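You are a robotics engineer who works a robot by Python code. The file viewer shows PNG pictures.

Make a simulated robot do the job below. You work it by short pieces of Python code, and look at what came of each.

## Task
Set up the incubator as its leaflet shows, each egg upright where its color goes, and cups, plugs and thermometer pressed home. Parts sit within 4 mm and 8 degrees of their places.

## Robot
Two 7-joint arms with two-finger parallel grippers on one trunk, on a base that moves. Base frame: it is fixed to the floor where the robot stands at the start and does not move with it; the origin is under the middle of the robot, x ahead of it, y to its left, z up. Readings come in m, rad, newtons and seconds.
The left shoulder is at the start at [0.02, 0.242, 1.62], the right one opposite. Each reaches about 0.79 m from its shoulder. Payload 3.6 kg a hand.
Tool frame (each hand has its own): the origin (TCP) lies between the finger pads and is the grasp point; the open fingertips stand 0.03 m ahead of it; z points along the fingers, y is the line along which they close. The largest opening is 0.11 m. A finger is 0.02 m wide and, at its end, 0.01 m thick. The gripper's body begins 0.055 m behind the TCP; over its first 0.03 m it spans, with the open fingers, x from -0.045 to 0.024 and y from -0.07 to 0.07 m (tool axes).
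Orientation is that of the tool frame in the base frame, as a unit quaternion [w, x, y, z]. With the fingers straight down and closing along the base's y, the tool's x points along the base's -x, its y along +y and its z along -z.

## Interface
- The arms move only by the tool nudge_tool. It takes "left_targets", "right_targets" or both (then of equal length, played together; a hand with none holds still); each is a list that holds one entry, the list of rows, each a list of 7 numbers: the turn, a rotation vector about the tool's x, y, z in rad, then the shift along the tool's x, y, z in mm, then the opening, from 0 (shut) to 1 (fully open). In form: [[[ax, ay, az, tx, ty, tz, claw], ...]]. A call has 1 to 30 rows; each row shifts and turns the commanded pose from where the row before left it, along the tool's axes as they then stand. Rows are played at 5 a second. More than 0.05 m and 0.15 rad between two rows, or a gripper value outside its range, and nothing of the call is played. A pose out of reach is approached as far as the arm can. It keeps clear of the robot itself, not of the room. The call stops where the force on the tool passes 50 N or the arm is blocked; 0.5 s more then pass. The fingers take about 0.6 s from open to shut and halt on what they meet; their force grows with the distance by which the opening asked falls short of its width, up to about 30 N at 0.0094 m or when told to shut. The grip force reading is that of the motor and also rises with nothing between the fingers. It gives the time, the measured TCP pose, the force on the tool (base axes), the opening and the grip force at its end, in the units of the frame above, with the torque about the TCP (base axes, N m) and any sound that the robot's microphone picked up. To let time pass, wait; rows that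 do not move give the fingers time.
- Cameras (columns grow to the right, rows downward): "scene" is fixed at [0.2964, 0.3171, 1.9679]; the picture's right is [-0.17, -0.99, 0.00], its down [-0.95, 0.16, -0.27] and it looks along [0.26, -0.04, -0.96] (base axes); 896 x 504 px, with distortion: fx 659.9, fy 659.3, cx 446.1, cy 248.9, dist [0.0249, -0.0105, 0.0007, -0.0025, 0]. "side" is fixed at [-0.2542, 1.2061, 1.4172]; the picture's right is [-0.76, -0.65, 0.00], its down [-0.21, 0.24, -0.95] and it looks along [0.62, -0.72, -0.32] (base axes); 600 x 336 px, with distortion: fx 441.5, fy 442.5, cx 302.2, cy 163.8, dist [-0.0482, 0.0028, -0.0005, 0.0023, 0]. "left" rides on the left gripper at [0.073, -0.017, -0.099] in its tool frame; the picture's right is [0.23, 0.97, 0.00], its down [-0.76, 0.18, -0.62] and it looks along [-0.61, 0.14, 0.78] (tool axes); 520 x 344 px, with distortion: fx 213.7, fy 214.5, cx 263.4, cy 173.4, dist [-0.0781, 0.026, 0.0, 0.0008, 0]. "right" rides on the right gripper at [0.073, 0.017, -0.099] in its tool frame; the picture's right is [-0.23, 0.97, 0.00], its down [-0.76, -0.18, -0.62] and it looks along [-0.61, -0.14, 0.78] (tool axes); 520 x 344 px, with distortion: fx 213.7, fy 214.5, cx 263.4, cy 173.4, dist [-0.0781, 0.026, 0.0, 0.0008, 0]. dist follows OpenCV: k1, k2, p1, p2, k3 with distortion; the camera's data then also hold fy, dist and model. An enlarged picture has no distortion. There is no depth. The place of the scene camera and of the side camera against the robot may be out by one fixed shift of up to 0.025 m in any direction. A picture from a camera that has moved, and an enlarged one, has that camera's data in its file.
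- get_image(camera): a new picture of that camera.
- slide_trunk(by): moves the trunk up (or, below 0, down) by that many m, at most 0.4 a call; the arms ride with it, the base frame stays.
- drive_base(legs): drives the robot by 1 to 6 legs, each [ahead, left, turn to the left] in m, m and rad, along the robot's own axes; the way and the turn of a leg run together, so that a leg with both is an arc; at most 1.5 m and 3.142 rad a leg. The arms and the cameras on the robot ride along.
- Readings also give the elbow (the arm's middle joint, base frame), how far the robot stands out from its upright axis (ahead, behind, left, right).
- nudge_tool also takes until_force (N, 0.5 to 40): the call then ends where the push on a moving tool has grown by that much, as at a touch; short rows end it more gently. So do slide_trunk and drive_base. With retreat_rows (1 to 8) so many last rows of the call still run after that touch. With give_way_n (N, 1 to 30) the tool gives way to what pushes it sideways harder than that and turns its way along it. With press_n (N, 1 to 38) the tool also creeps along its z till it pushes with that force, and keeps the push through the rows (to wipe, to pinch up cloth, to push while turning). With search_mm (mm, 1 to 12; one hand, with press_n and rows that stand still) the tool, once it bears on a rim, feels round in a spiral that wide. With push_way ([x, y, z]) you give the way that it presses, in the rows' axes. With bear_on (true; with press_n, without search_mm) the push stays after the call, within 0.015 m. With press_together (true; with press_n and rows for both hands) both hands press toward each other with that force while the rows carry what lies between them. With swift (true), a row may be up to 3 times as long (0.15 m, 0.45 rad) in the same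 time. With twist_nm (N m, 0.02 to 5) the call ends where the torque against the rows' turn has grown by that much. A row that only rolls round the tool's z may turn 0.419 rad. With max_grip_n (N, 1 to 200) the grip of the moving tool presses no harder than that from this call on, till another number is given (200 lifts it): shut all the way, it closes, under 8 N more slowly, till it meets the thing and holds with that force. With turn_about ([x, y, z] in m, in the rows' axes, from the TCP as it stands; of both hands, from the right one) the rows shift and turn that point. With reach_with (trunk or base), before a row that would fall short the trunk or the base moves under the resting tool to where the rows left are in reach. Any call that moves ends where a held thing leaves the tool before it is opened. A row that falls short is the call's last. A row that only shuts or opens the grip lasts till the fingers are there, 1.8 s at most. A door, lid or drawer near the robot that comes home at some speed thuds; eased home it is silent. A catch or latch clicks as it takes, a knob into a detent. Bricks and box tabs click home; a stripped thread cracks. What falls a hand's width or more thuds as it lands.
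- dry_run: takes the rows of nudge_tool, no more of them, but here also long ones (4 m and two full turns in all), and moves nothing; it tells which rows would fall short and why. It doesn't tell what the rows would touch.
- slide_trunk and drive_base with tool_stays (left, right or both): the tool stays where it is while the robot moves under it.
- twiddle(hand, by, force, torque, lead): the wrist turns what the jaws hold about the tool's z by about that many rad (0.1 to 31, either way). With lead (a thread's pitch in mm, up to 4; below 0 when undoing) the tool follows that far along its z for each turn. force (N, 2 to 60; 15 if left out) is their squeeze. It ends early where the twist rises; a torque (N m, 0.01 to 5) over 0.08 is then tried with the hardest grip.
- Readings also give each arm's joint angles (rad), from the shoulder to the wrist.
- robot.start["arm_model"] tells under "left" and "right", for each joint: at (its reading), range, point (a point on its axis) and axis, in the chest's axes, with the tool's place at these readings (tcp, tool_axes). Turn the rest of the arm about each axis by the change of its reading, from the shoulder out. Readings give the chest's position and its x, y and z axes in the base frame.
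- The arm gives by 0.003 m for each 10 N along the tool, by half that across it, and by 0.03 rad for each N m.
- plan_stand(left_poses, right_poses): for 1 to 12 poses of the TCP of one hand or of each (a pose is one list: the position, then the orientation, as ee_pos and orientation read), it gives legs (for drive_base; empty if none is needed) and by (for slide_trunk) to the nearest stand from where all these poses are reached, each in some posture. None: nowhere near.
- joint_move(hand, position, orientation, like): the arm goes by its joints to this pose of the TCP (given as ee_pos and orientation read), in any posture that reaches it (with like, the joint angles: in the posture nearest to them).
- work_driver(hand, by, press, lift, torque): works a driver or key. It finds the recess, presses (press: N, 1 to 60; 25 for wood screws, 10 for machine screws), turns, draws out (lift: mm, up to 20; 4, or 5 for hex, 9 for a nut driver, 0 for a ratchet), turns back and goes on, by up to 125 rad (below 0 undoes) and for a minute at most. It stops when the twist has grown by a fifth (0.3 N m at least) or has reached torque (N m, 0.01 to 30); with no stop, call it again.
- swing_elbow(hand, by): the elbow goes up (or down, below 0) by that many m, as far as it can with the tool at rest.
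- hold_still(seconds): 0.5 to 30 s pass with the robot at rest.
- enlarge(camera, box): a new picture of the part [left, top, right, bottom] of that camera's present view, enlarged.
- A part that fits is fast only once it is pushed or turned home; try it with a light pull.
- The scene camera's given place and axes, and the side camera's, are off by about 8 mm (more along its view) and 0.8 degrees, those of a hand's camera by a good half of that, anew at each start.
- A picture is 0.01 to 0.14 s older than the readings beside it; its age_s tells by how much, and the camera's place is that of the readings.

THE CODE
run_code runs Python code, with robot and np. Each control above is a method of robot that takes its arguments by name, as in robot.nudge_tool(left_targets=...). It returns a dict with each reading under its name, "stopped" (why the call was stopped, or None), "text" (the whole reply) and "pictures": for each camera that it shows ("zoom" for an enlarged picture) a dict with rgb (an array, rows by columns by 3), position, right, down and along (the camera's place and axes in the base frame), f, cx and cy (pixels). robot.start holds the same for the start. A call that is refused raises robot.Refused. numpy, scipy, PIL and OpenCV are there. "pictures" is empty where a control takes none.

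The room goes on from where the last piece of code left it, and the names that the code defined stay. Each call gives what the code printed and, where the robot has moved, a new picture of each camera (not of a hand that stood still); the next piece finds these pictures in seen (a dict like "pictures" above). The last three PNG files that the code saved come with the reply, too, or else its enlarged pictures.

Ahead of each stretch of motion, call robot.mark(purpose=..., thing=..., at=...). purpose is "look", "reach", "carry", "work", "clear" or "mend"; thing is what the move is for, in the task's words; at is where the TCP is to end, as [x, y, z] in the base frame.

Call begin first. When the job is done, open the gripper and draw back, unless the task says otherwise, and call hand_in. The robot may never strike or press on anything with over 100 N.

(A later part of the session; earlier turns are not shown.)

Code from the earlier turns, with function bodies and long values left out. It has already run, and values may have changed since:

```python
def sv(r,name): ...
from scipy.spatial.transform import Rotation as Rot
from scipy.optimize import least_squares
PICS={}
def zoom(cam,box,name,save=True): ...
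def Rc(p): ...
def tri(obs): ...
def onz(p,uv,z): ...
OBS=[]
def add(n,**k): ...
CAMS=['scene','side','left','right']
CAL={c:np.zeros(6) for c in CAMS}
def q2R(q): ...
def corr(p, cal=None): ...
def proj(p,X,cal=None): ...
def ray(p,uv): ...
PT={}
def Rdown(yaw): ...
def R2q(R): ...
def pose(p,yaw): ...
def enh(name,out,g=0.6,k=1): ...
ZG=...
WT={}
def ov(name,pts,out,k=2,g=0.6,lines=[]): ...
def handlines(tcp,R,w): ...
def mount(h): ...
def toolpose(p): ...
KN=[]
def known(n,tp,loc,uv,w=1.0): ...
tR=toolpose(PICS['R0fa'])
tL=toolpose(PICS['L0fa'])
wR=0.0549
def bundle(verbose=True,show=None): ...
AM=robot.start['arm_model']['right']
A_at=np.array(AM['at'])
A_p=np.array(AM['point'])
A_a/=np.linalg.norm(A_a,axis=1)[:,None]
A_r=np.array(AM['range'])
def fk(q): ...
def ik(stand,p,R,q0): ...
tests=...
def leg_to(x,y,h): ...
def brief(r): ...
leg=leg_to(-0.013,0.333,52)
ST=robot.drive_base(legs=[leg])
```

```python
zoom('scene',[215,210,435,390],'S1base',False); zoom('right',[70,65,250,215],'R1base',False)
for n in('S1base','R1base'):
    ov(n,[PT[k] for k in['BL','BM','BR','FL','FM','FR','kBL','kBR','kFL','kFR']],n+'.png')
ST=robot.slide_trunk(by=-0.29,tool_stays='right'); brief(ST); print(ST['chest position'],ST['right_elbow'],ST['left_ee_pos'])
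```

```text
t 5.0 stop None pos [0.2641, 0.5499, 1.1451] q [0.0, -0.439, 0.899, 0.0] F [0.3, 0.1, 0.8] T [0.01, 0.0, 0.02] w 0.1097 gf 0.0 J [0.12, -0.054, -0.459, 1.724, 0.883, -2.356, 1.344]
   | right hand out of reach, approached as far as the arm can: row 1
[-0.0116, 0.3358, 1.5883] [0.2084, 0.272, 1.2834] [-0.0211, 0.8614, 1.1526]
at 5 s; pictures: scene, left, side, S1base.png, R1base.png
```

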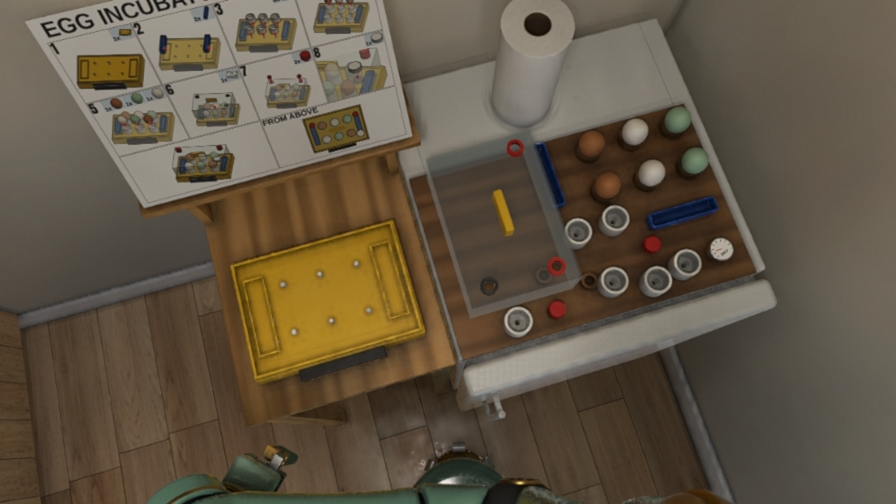

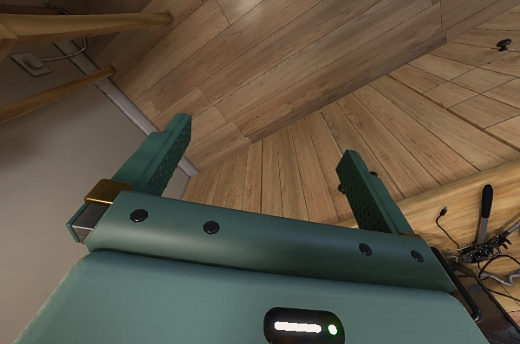

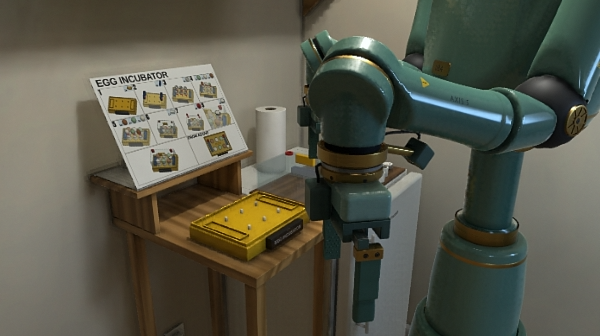

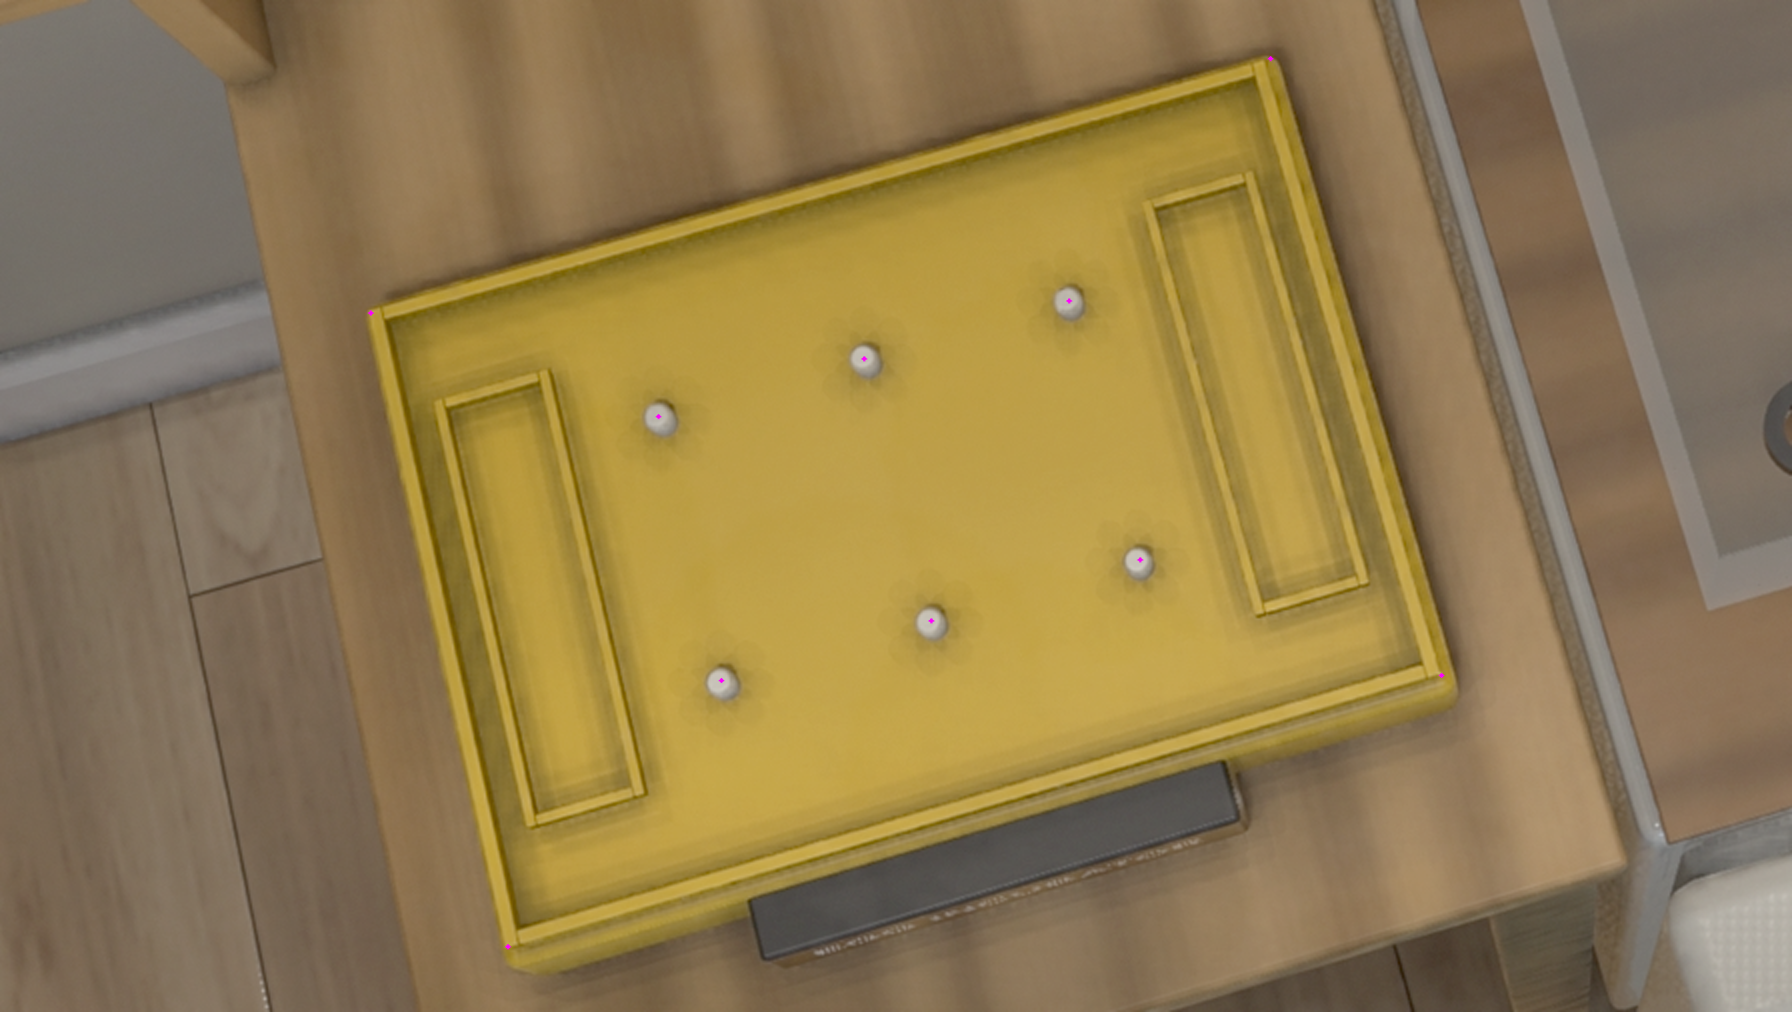

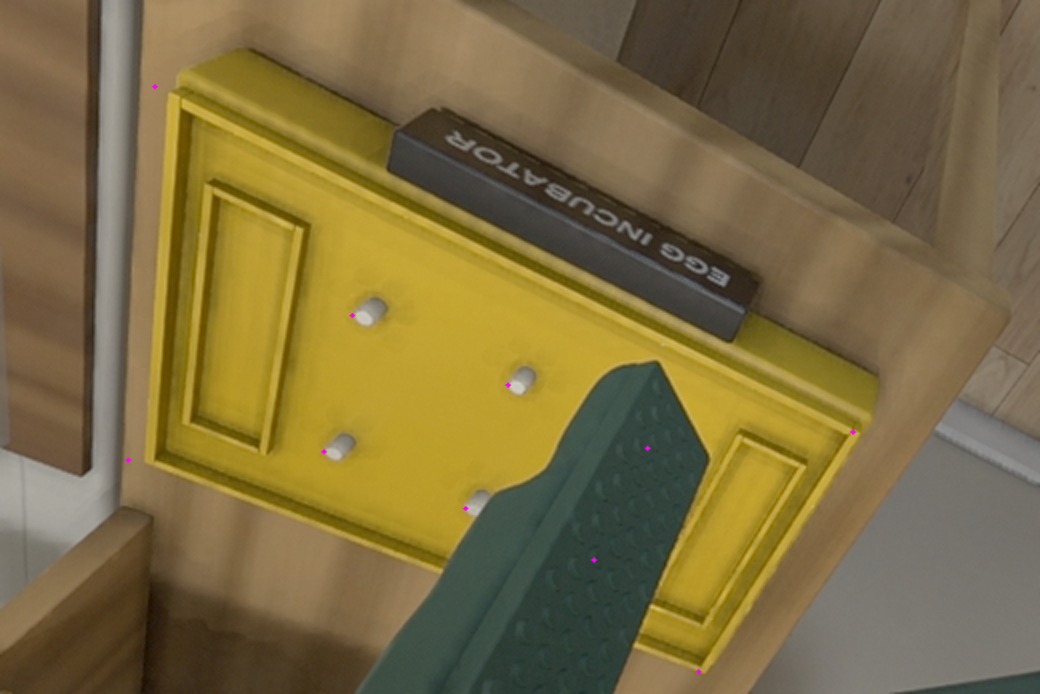

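```python
def cur(avg=True):
    p=dict(robot.get_image(camera='right')['pictures']['right']); p['cam']='right'
    t,R=toolpose(p)
    t2=np.array(ST['right_ee_pos']);R2=q2R(ST['right_orientation'])
    if not avg: return t,R,t2,R2
    return (t+t2)/2, Rot.from_matrix([R,R2]).mean().as_matrix()
def rows_from(poses,claws,start):
    p,R=start;rows=[]
    for (p2,R2),c in zip(poses,claws):
        rv=Rot.from_matrix(R.T@R2).as_rotvec(); d=R.T@(np.array(p2)-p)*1000
        rows.append([*map(float,rv),*map(float,d),float(np.clip(c,0,1))]); p,R=np.array(p2),R2
    return rows
def yawof(R): return np.degrees(np.arctan2(-R[0,1],R[1,1]))
c=cur(False);print(c[0],c[2],yawof(c[1]),yawof(c[3]))
st=cur(); dz=1.588-1.33
def dry(ws,dz=0):
    poses=[(np.array(p)+[0,0,dz],Rdown(y)) for p,y in ws]
    r=robot.dry_run(right_targets=[rows_from(poses,[1]*len(poses),cur())]); print(r['text'])
dry([((0.264,0.55,1.2),52)])
dry([((0.264,0.55,1.3),52)])
dry([((0.5,0.4,0.95),30),((0.6,0.25,1.04),10),((0.69,0.065,1.0),6),((0.69,0.065,0.9),6),((0.69,0.065,1.03),6),((0.6,0.25,1.04),6),((0.533,0.587,1.0),6),((0.533,0.587,0.93),6),((0.55,0.3,1.04),50),((0.59,-0.134,1.0),96),((0.59,-0.134,0.89),96),((0.59,-0.1,1.03),96),((0.56,0.37,1.03),6),((0.454,0.18,1.0),96),((0.454,0.18,0.9),96),((0.454,0.18,1.02),96),((0.578,0.544,1.0),96),((0.578,0.544,0.93),96)],dz)
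```

```text
[0.26432845 0.55071084 1.14378303] [0.2641 0.5499 1.1451] 52.05669014099317 52.05439736828218
every row is in reach
every row is in reach
every row is in reach
at 5 s; pictures: scene, side
```

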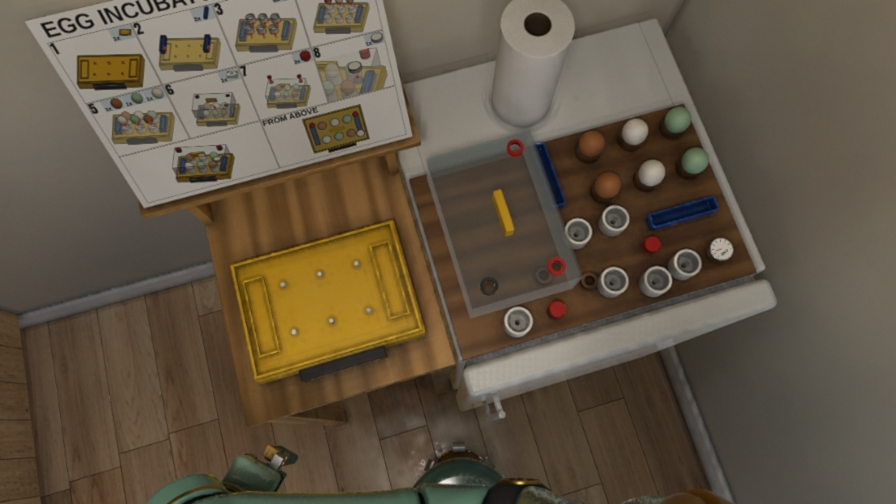

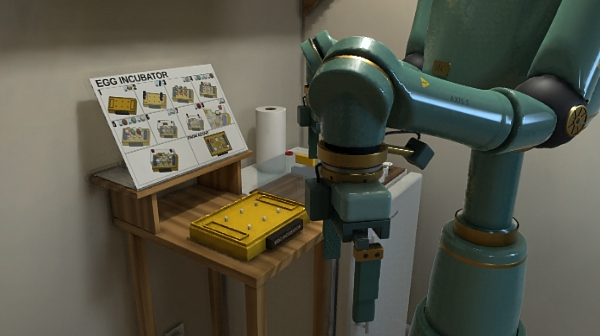

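```python
from scipy.spatial.transform import Slerp
CLAW=[1.0]
def plan(start,wps,vmax=0.044,acc=0.016,rnd=0.04,wmax=0.13,vend=0.0):
    """wps: list of (pos, R or yaw or None, claw or None). Corners rounded; returns poses, claws."""
    P=[np.array(start[0],float)];Rs=[start[1]];C=[CLAW[0]]
    for p,y,c in wps:
        P.append(np.array(p,float)); Rs.append(Rs[-1] if y is None else (Rdown(y) if np.isscalar(y) else y)); C.append(C[-1] if c is None else c)
    P=np.array(P); ang=[np.linalg.norm(Rot.from_matrix(Rs[i].T@Rs[i+1]).as_rotvec()) for i in range(len(P)-1)]
    L=np.maximum(np.linalg.norm(np.diff(P,axis=0),axis=1),1e-5); L=np.maximum(L,np.array(ang)*0.02); s=np.r_[0,np.cumsum(L)]
    N=1500; u=np.linspace(0,s[-1],N); X=np.stack([np.interp(u,s,P[:,k]) for k in range(3)],1)
    for i in range(1,len(P)-1):
        r=min(rnd,0.5*L[i-1],0.5*L[i]); a=P[i]+(P[i-1]-P[i])*r/L[i-1]; b=P[i]+(P[i+1]-P[i])*r/L[i]
        m=(u>=s[i]-r)&(u<=s[i]+r); t=((u[m]-(s[i]-r))/(2*r))[:,None]; X[m]=(1-t)**2*a+2*t*(1-t)*P[i]+t*t*b
    sl=Slerp(s,Rot.from_matrix(Rs)); RR=sl(np.clip(u,0,s[-1])); du=u[1]
    w=np.linalg.norm((RR[:-1].inv()*RR[1:]).as_rotvec(),axis=1); w=np.r_[w,w[-1]]/du
    v=np.minimum(vmax,wmax/np.maximum(w,1e-6)); v[0]=min(v[0],0.25*acc); v[-1]=min(v[-1],max(vend,0.25*acc))
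    for i in range(1,N): v[i]=min(v[i],np.sqrt(v[i-1]**2+2*acc*du))
    for i in range(N-2,-1,-1): v[i]=min(v[i],np.sqrt(v[i+1]**2+2*acc*du))
    T=np.r_[0,np.cumsum(2*du/(v[:-1]+v[1:]))]; n=int(np.ceil(T[-1])); uk=np.interp(np.arange(1,n+1)*T[-1]/n,T,u); uk=np.clip(uk,0,s[-1])
    return [(np.array([np.interp(a,u,X[:,k]) for k in range(3)]),sl(a).as_matrix()) for a in uk],[float(np.interp(a,s,C)) for a in uk]
def play(rows,**kw):
    global ST
    ST=robot.nudge_tool(right_targets=[rows],**kw); CLAW[0]=rows[-1][6]; brief(ST); return ST
def go(wps,start=None,pre=[],post=[],check=True,pk={},**kw):
    start=cur() if start is None else start
    poses,claws=plan(start,wps,**pk); rows=pre+rows_from(poses,claws,start)+post
    assert len(rows)<=30,len(rows)
    if check:
        t=robot.dry_run(right_targets=[rows])['text']
        if 'every row is in reach' not in t: print('DRY:',t); raise RuntimeError('not in reach')
    play(rows,**kw); c=cur(); print('  n',len(rows),'err mm',((c[0]-poses[-1][0])*1000).round(1),'rot deg',np.degrees(Rot.from_matrix(c[1]@poses[-1][1].T).as_rotvec()).round(2)); return ST
go([((0.40,0.50,1.25),40,0.6),((0.53,0.40,1.30),25,0.25)])
ST=robot.slide_trunk(by=-0.255); brief(ST); print(ST['chest position'],ST['right_elbow'],ST['left_ee_pos'])
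```

```text
t 8.8 stop None pos [0.5301, 0.399, 1.2992] q [-0.001, -0.214, 0.977, -0.001] F [-0.3, -0.3, 0.7] T [-0.01, 0.02, 0.0] w 0.0273 gf 0.0 J [0.529, 1.077, -0.562, 1.874, 1.904, -2.126, 1.742]
   | right joints allow a turn about the tool's z of: [1.222, -5.061]
  n 11 err mm [ 0.1 -0.7 -1.5] rot deg [-0.14  0.08 -0.25]
t 12.5 stop None pos [0.5281, 0.3995, 1.0465] q [-0.001, -0.214, 0.977, -0.001] F [0.4, -0.2, 0.0] T [0.0, -0.02, 0.0] w 0.0273 gf 0.1 J [0.806, 1.251, -0.923, 1.946, 1.894, -1.855, 1.684]
[0.0008, 0.351, 1.3319] [0.4886, 0.114, 1.253] [-0.0214, 0.8596, 0.8982]
at 12 s; pictures: scene, right, left, side
```

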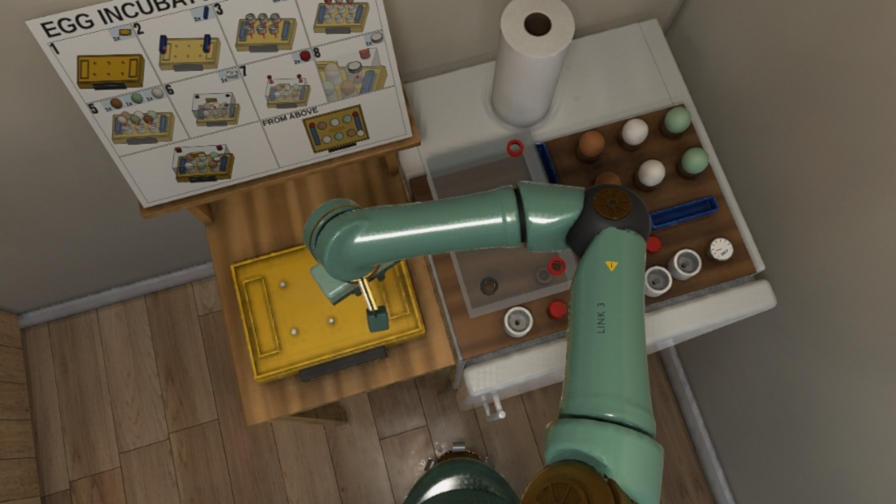

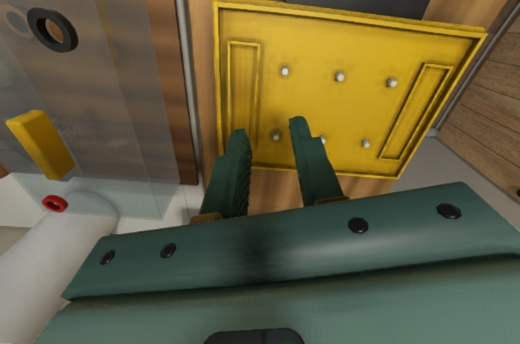

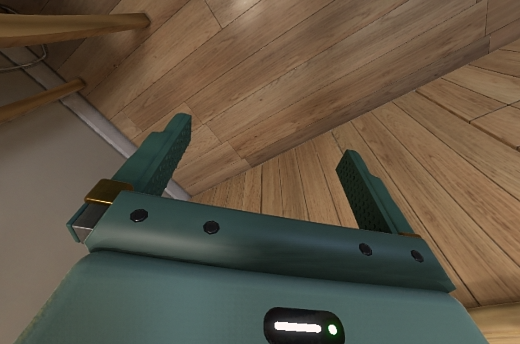

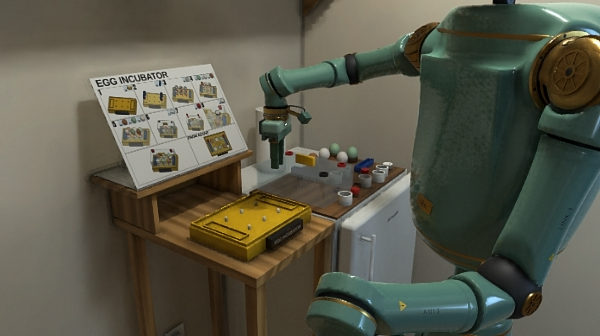

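```python
BP=['BL','BM','BR','FL','FM','FR','kBL','kBR','kFL','kFR']
zoom('right',[205,0,375,185],'R2a',False); zoom('right',[320,10,495,190],'R2b',False); zoom('side',[250,110,310,180],'D2hand',False)
c2_=cur(False); print(c2_[0],c2_[2]); tp2=cur(); LH=handlines(tp2[0],tp2[1],0.0273)
ov('R2a',[PT[k] for k in BP],'a.png',k=3,lines=handlines(*toolpose(PICS['R2a']),0.0273)); ov('R2b',[PT[k] for k in BP],'b.png',k=3); ov('D2hand',[],'c.png',lines=LH)
```

```text
[0.52912006 0.39958262 1.04623436] [0.5281 0.3995 1.0465]
at 12 s; pictures: a.png, b.png, c.png
```

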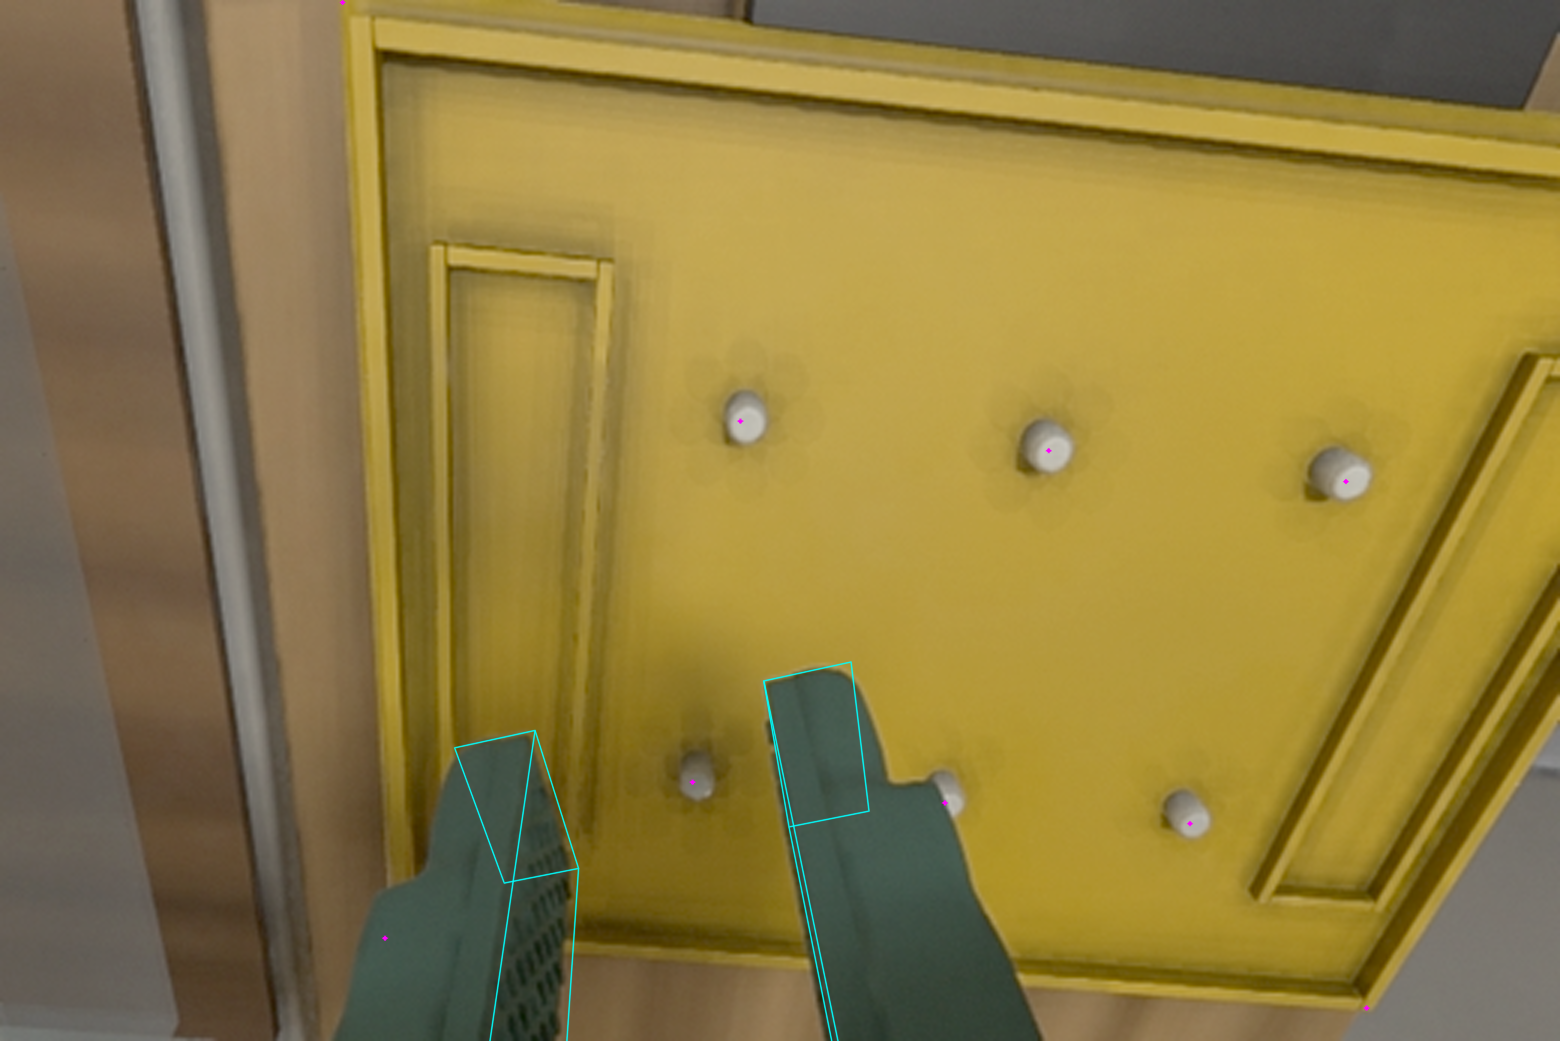

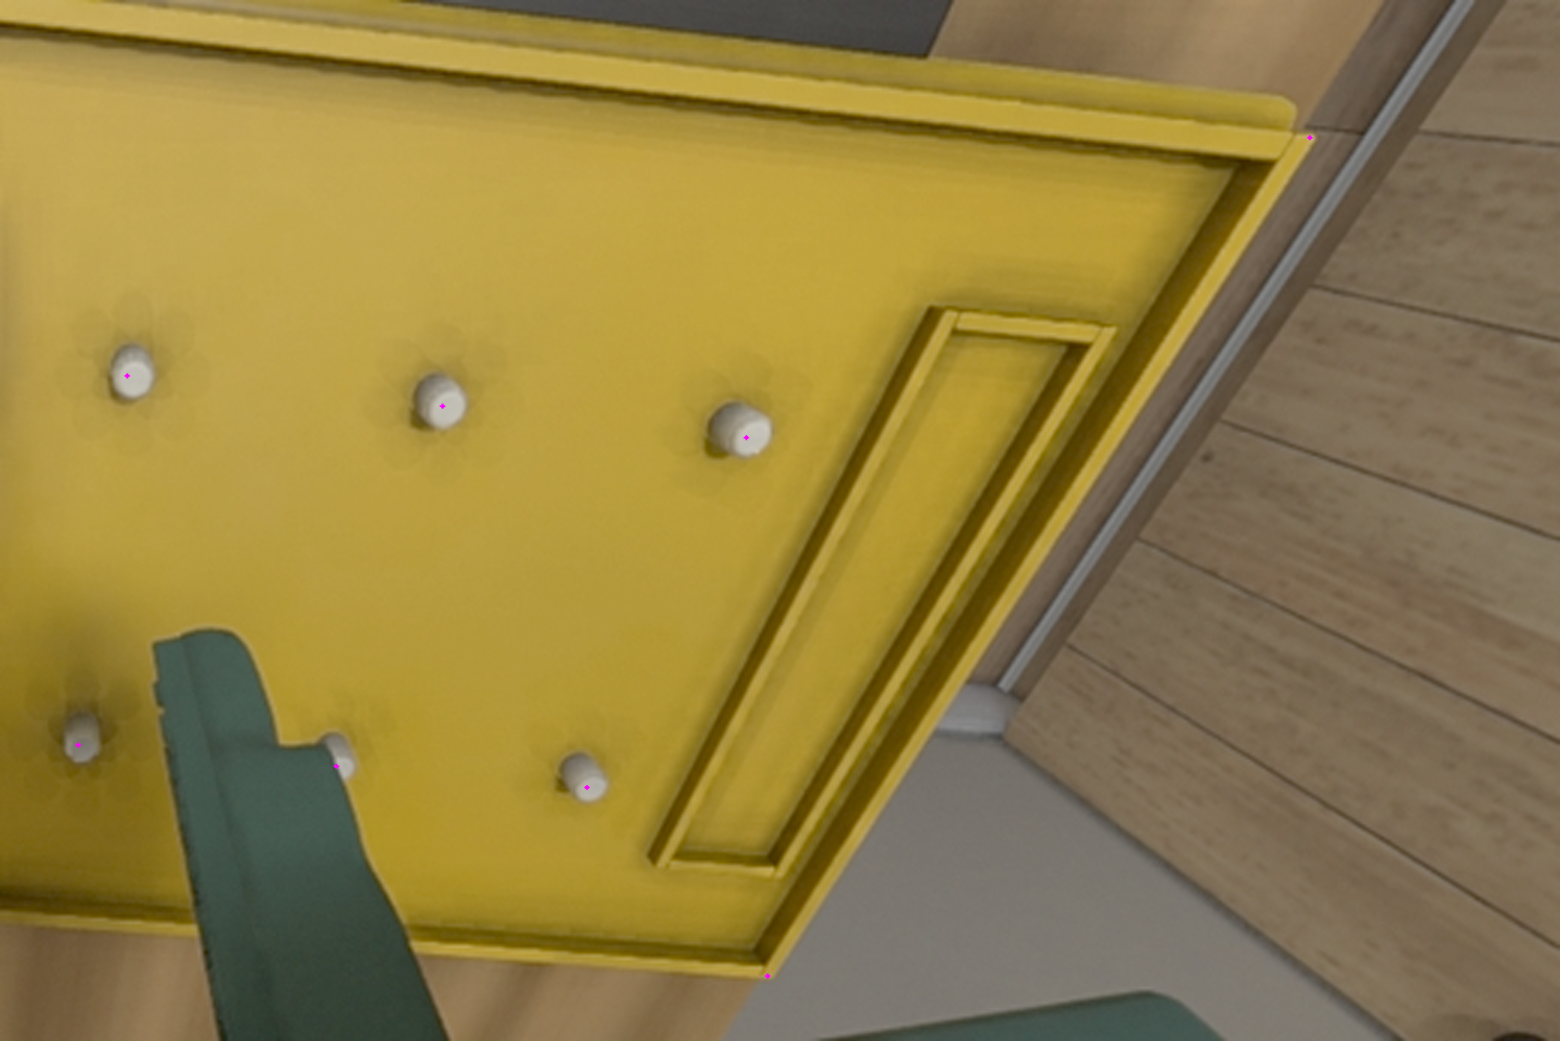

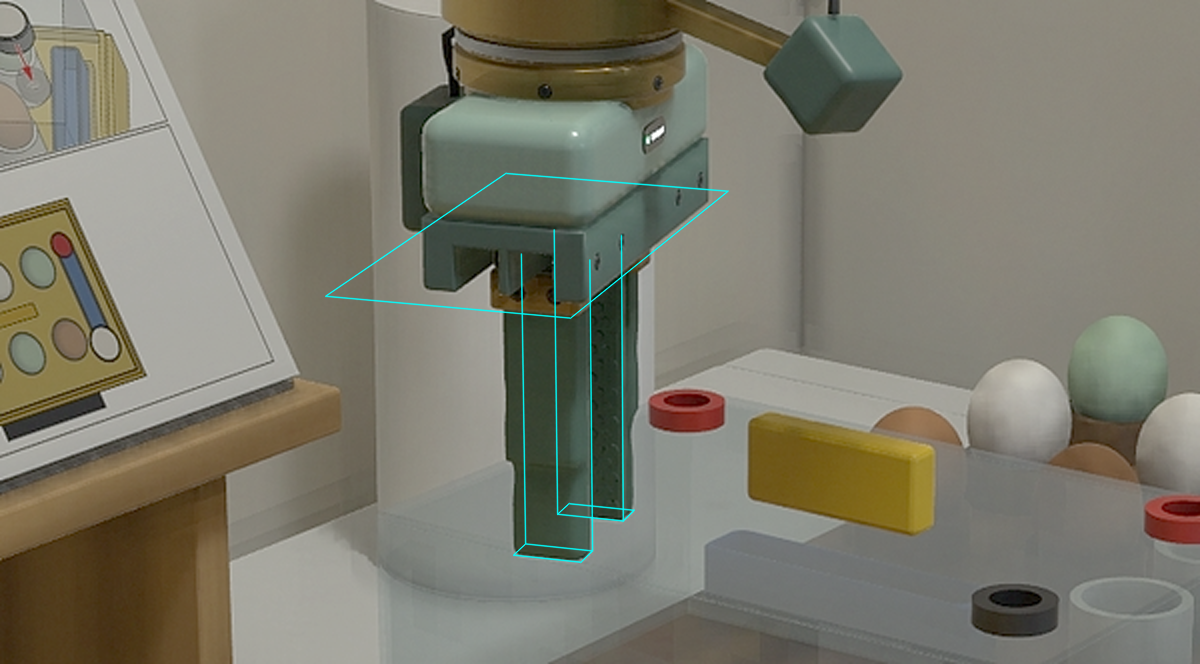

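```python
def addk(n,k,**kw):
    for f,uv in kw.items():
        OBS[:]=[o for o in OBS if not(o[0]==n and o[1]==f)]
        OBS.append((n,f,(np.array(uv,float)+0.5)/k-0.5))
OBS[:]=[o for o in OBS if not(o[0]=='S0base') and not (o[0] in('L0base','D0base') and o[1][0]=='k')]
addk('R2a',3,FR=(747,423),FM=(1051,450),FL=(1349,480),BR=(698,783),BL=(1190,820),kFR=(349,15),kBL=(1366,1009),RnR=(430,243),RnL=(613,262))
addk('R2b',3,LnR=(942,310),LnL=(1116,327),LfL=(779,877),LfR=(658,868),kFL=(1314,135))
addk('S1base',2,LfL=(434,402),LfR=(549,370),LnR=(644,795),LnL=(528,828),RfL=(1144,203),RfR=(1252,172),RnR=(1369,583),RnL=(1257,617),kBL=(369,310),kBR=(1268,57),kFR=(1442,675),kFL=(507,949),BL=(659,417),BM=(864,358),BR=(1069,301),FL=(721,682),FM=(931,621),FR=(1139,561))
addk('R1base',2,kFR=(168,93),kBR=(146,461),kBL=(706,674),kFL=(861,430),FR=(363,316),FM=(517,385),BR=(333,451),RnR=(207,180),RnL=(305,224),RfL=(266,455),RfR=(183,423),LnR=(739,432),LnL=(806,464),LfL=(705,627))
ZG.append(['LfL','LfR','LnR','LnL','RfL','RfR','RnR','RnL'])
known('D2hand',tp2,(-0.01,0.01365+.01,0.03),(514/2,554/2),.5); known('D2hand',tp2,(0.01,-0.01365-.01,0.03),(634/2,511/2),.5); known('D2hand',tp2,(0.01,0.01365,0.03),(592/2,550/2),.5)
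t_=toolpose(PICS['R2a']); known('R2a',t_,(0.01,0.01365,0.03),(764/3,681/3),.5); known('R2a',t_,(0.01,-0.01365,0.03),(533/3,733/3),.5)
VN={}
def vkey(p): return (p['cam'],)+tuple(np.round(p['position'],5))
_corr0=corr
def corr(p,cal=None):
    cal_=CAL if cal is None else cal
    c=cal_[p['cam']]
    if '_R' not in p:
        U,_,Vt=np.linalg.svd(Rc(p)); p['_R']=U@Vt; p['_k']=vkey(p)
    R0=p['_R']; o=np.array(p['position'],float)+R0@c[:3]; R=R0@Rot.from_rotvec(c[3:]).as_matrix()
    v=(VN if cal is None else cal).get(p['_k'])
    if v is not None: o=o+v[:3]; R=Rot.from_rotvec(v[3:]).as_matrix()@R
    return o,R
def bundle(verbose=True,show=None):
    names=sorted({f for n,f,uv in OBS}); 
    names=[f for f in names if len({vkey(PICS[n]) for n,g,uv in OBS if g==f})>1]
    X0=np.array([PT[f] if f in PT else tri([(PICS[n],uv) for n,g,uv in OBS if g==f])[0] for f in names])
    ob=[(n,names.index(f),uv) for n,f,uv in OBS if f in names]
    byp={}
    for k,(n,j,uv) in enumerate(ob): byp.setdefault(n,[]).append(k)
    vk=sorted({vkey(PICS[n]) for n in byp if PICS[n]['cam'] in('left','right')}); nv=6*len(vk)
    J=np.array([j for n,j,uv in ob]); UV=np.array([uv for n,j,uv in ob]); W=np.array([WT.get(n,1.0) for n,j,uv in ob])
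    zg=[[names.index(f) for f in g if f in names] for g in ZG]
    def res(x):
        cal0={c:x[6*i:6*i+6] for i,c in enumerate(CAMS)}; X=x[24+nv:].reshape(-1,3)
        cal=dict(cal0); V=x[24:24+nv].reshape(-1,6); cal.update(zip(vk,V))
        e=np.zeros((len(ob),2))
        for n,ks in byp.items(): e[ks]=(proj(PICS[n],X[J[ks]],cal)-UV[ks])*W[ks,None]
        r=[e.ravel()]
        for n,Xk,uv,w in KN: r.append((proj(PICS[n],Xk,cal0)-uv)*w)
        for c in CAMS:
            s=[.015]*3+[.009]*3 if c in('scene','side') else [.004]*3+[.006]*3
            r.append(cal[c]/np.array(s))
        r.append((V/np.array([.0006]*3+[.002]*3)).ravel())
        for g in zg:
            if len(g)>1: r.append((X[g,2]-X[g,2].mean())/0.0002)
        return np.concatenate(r)
    s=least_squares(res,np.concatenate([CAL[c] for c in CAMS]+[VN.get(k,np.zeros(6)) for k in vk]+[X0.ravel()]),loss='soft_l1',f_scale=1.5,x_scale=0.003,max_nfev=25)
    for i,c in enumerate(CAMS): CAL[c]=s.x[6*i:6*i+6]
    for i,k in enumerate(vk): VN[k]=s.x[24+6*i:30+6*i]
    for j,f in enumerate(names): PT[f]=s.x[24+nv:].reshape(-1,3)[j]
    if verbose:
        for c in CAMS: print(c,np.round(CAL[c][:3]*1000,1),np.round(np.degrees(CAL[c][3:]),2))
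        for k in vk: print('  view',k[0],np.round(k[1:],2),(VN[k]*1000).round(1))
        r=s.fun[:2*len(ob)].reshape(-1,2); print('rms',np.sqrt((r**2).mean()))
        for (n,j,uv),e in zip(ob,r):
            if np.linalg.norm(e)>2: print('  big',n,names[j],e.round(1))
        print('known',[(n,(proj(PICS[n],Xk,dict(CAL))-uv).round(1).tolist()) for n,Xk,uv,w in KN if w>0])
        print('; '.join(f+' '+str(PT[f].round(4)) for f in names if show is None or f in show))
    return s
s=bundle()
```

```text
scene [-9.   0.5 23.9] [0.14 0.14 0.5 ]
side [ 0.2 13.5 -8.3] [-0.08 -0.2  -0.68]
left [-3.8 -2.  -3.7] [-0.3  -0.17 -0.49]
right [-3.3  1.3  7.5] [-0.41 -0.4  -0.  ]
  view left [0.33 0.32 1.28] [-0.  -0.2  0.7 -0.4 -1.1  0.3]
  view right [0.2  0.5  1.24] [ 0.2 -0.2  0.2 -1.2 -0.9 -0.8]
  view right [ 0.26 -0.07  1.24] [ 0.   0.2  0.1  0.5 -0.9  1.1]
  view right [0.46 0.38 1.15] [-0.  -0.1  0.1 -0.  -0.1 -0.5]
rms 0.6212198521406821
  big S0a c1 [-0.4 -2. ]
  big L0parts c1 [ 0. -3.]
  big R0parts p1 [-0.2  2.8]
  big D0eggs t2a [-2.2  0.1]
known [('R0fa', [-0.7, 0.4]), ('R0fa', [-0.6, 0.8]), ('R0fb', [0.7, -0.6]), ('R0fb', [1.5, -0.3]), ('L0fa', [-0.2, -1.0]), ('L0fa', [-1.7, -0.2]), ('L0fb', [1.5, -0.6]), ('L0fb', [0.3, 1.0]), ('D0hand', [-0.5, -0.1]), ('D0hand', [-0.0, -0.4]), ('D0hand', [-0.3, -0.2]), ('D0hand', [0.2, -0.2]), ('D0handR', [0.2, -1.4]), ('D0handR', [-0.1, -0.5]), ('D0handR', [-0.9, 0.8]), ('D0handR', [0.1, -0.3]), ('S0handR', [0.3, 1.4]), ('S0handR', [0.0, -0.8]), ('D2hand', [0.1, -0.6]), ('D2hand', [0.4, -1.4]), ('D2hand', [0.5, -0.7]), ('R2a', [-0.8, -0.4]), ('R2a', [0.2, -1.2])]
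BL [0.579  0.5441 0.8979]; BM [0.5859 0.4839 0.8979]; BR [0.5925 0.4229 0.8979]; FL [0.4995 0.5352 0.8979]; FM [0.5062 0.4745 0.8979]; FR [0.5132 0.4138 0.8979]; LfL [0.5965 0.6092 0.8923]; LfR [0.6    0.5759 0.8923]; LnL [0.4688 0.5947 0.8923]; LnR [0.4726 0.5613 0.8922]; RfL [0.62   0.3976 0.8923]; RfR [0.6239 0.3646 0.8923]; RnL [0.4924 0.3834 0.8922]; RnR [0.4963 0.3501 0.8922]; br [0.5068 0.2221 0.9532]; c1 [0.4546 0.1799 0.8891]; c2 [0.4919 0.0122 0.8891]; c3 [ 0.4811 -0.058   0.8891]; c4 [ 0.5021 -0.1152  0.8891]; c5 [0.585  0.0507 0.8891]; c6 [ 0.5961 -0.0165  0.8891]; kBL [0.6268 0.625  0.8941]; kBR [0.6576 0.355  0.8941]; kFL [0.4362 0.6034 0.8941]; kFR [0.4669 0.3342 0.8942]; lFL [0.7357 0.2823 0.9452]; lNR [0.4974 0.0756 0.9453]; p1 [0.4638 0.1127 0.8832]; p2 [ 0.5444 -0.0686  0.8819]; rr1 [0.5192 0.1127 0.9532]; rr2 [0.7265 0.1354 0.9532]; t2a [ 0.5963 -0.0738  0.8812]; t2b [ 0.5715 -0.0758  0.8813]; t2c [ 0.5849 -0.1962  0.8812]; t2d [ 0.6097 -0.1943  0.8811]; th [ 0.5158 -0.18    0.8816]; wr [0.5036 0.0457 0.8676]
at 12 s; pictures: none, as the robot has not moved
```

```python
def baseframe():
    global BC,BY,BRm
    loc={'BL':(.04,.061),'BM':(.04,0),'BR':(.04,-.061),'FL':(-.04,.061),'FM':(-.04,0),'FR':(-.04,-.061),'kBL':(.096,.1357),'kBR':(.096,-.1357),'kFL':(-.096,.1357),'kFR':(-.096,-.1357)}
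    A=np.array(list(loc.values()));B=np.array([PT[k][:2] for k in loc]);BC=B.mean(0);H=A.T@(B-BC);BY=np.degrees(np.arctan2(H[0,1]-H[1,0],H[0,0]+H[1,1]))
    BRm=Rot.from_euler('z',BY,degrees=True).as_matrix()[:2,:2]
    print('base',BC.round(4),round(BY,2),{k:((PT[k][:2]-BC)@BRm*1000).round(1).tolist() for k in list(loc)+['LfL','LfR','LnL','LnR','RfL','RfR','RnL','RnR']})
def bw(x,y,z): return np.r_[BC+BRm@np.array([x,y]),z]
baseframe()
zt=PT['t2a'][2]
T1=[onz(PICS['S0t1'],uv,zt) for uv in[(440,93),(567,438),(370,113),(489,455)]]; print(np.round(T1,4))
def rect(c,yaw,a,b,z):
    R=Rot.from_euler('z',yaw,degrees=True).as_matrix()
    return np.array([[c[0],c[1],z]])+np.array([[a,b,0],[a,-b,0],[-a,-b,0],[-a,b,0],[a,b,0]])/2@R.T
d=T1[0]-T1[1]; y1=np.degrees(np.arctan2(d[1],d[0])); print(y1)
n1=np.array([-np.sin(np.radians(y1)),np.cos(np.radians(y1)),0]); t1c=(T1[0]+T1[1])/2+n1*0.012; print(t1c)
t2c=np.mean([PT[k] for k in('t2a','t2b','t2c','t2d')],0); d=PT['t2a']+PT['t2b']-PT['t2c']-PT['t2d']; y2=np.degrees(np.arctan2(d[1],d[0])); print(t2c,y2)
ov('S0t1',[],'a.png',lines=[rect(t1c,y1,.120,.024,zt),rect(t1c,y1,.115,.019,zt),rect(t1c,y1,.12,.024,0.857)])
ov('S0b',[],'b.png',lines=[rect(t2c,y2,.120,.024,zt),rect(t2c,y2,.115,.019,zt),rect(t2c,y2,.12,.024,0.857)])
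ov('D0base',[],'c.png',lines=[rect(BC,BY,.192,.2715,0.8941),rect(BC,BY,.192,.2715,0.887),rect(bw(0,.1065,0),BY,.1285,.0335,0.887),rect(bw(0,.1065,0),BY,.1285,.0335,0.8922)])
```

```text
base [0.5464 0.4792] 6.45 {'BL': [39.7, 60.8], 'BM': [39.8, 0.2], 'BR': [39.6, -61.1], 'FL': [-40.3, 60.9], 'FM': [-40.5, -0.2], 'FR': [-40.3, -61.2], 'kBL': [96.3, 135.9], 'kBR': [96.5, -135.9], 'kFL': [-95.5, 135.8], 'kFR': [-95.3, -135.2], 'LfL': [64.4, 123.5], 'LfR': [64.2, 90.1], 'LnL': [-64.1, 123.5], 'LnR': [-64.0, 89.9], 'RfL': [64.0, -89.3], 'RfR': [64.2, -122.6], 'RnL': [-64.4, -89.1], 'RnR': [-64.3, -122.6]}
[[0.7586 0.0709 0.8812]
 [0.6404 0.0572 0.8812]
 [0.7558 0.0938 0.8812]
 [0.6392 0.0818 0.8812]]
6.591423025297719
[0.69813951 0.07599625 0.88123366]
[ 0.59058896 -0.13502647  0.88122072] 96.35613933199767
at 12 s; pictures: a.png, b.png, c.png
```

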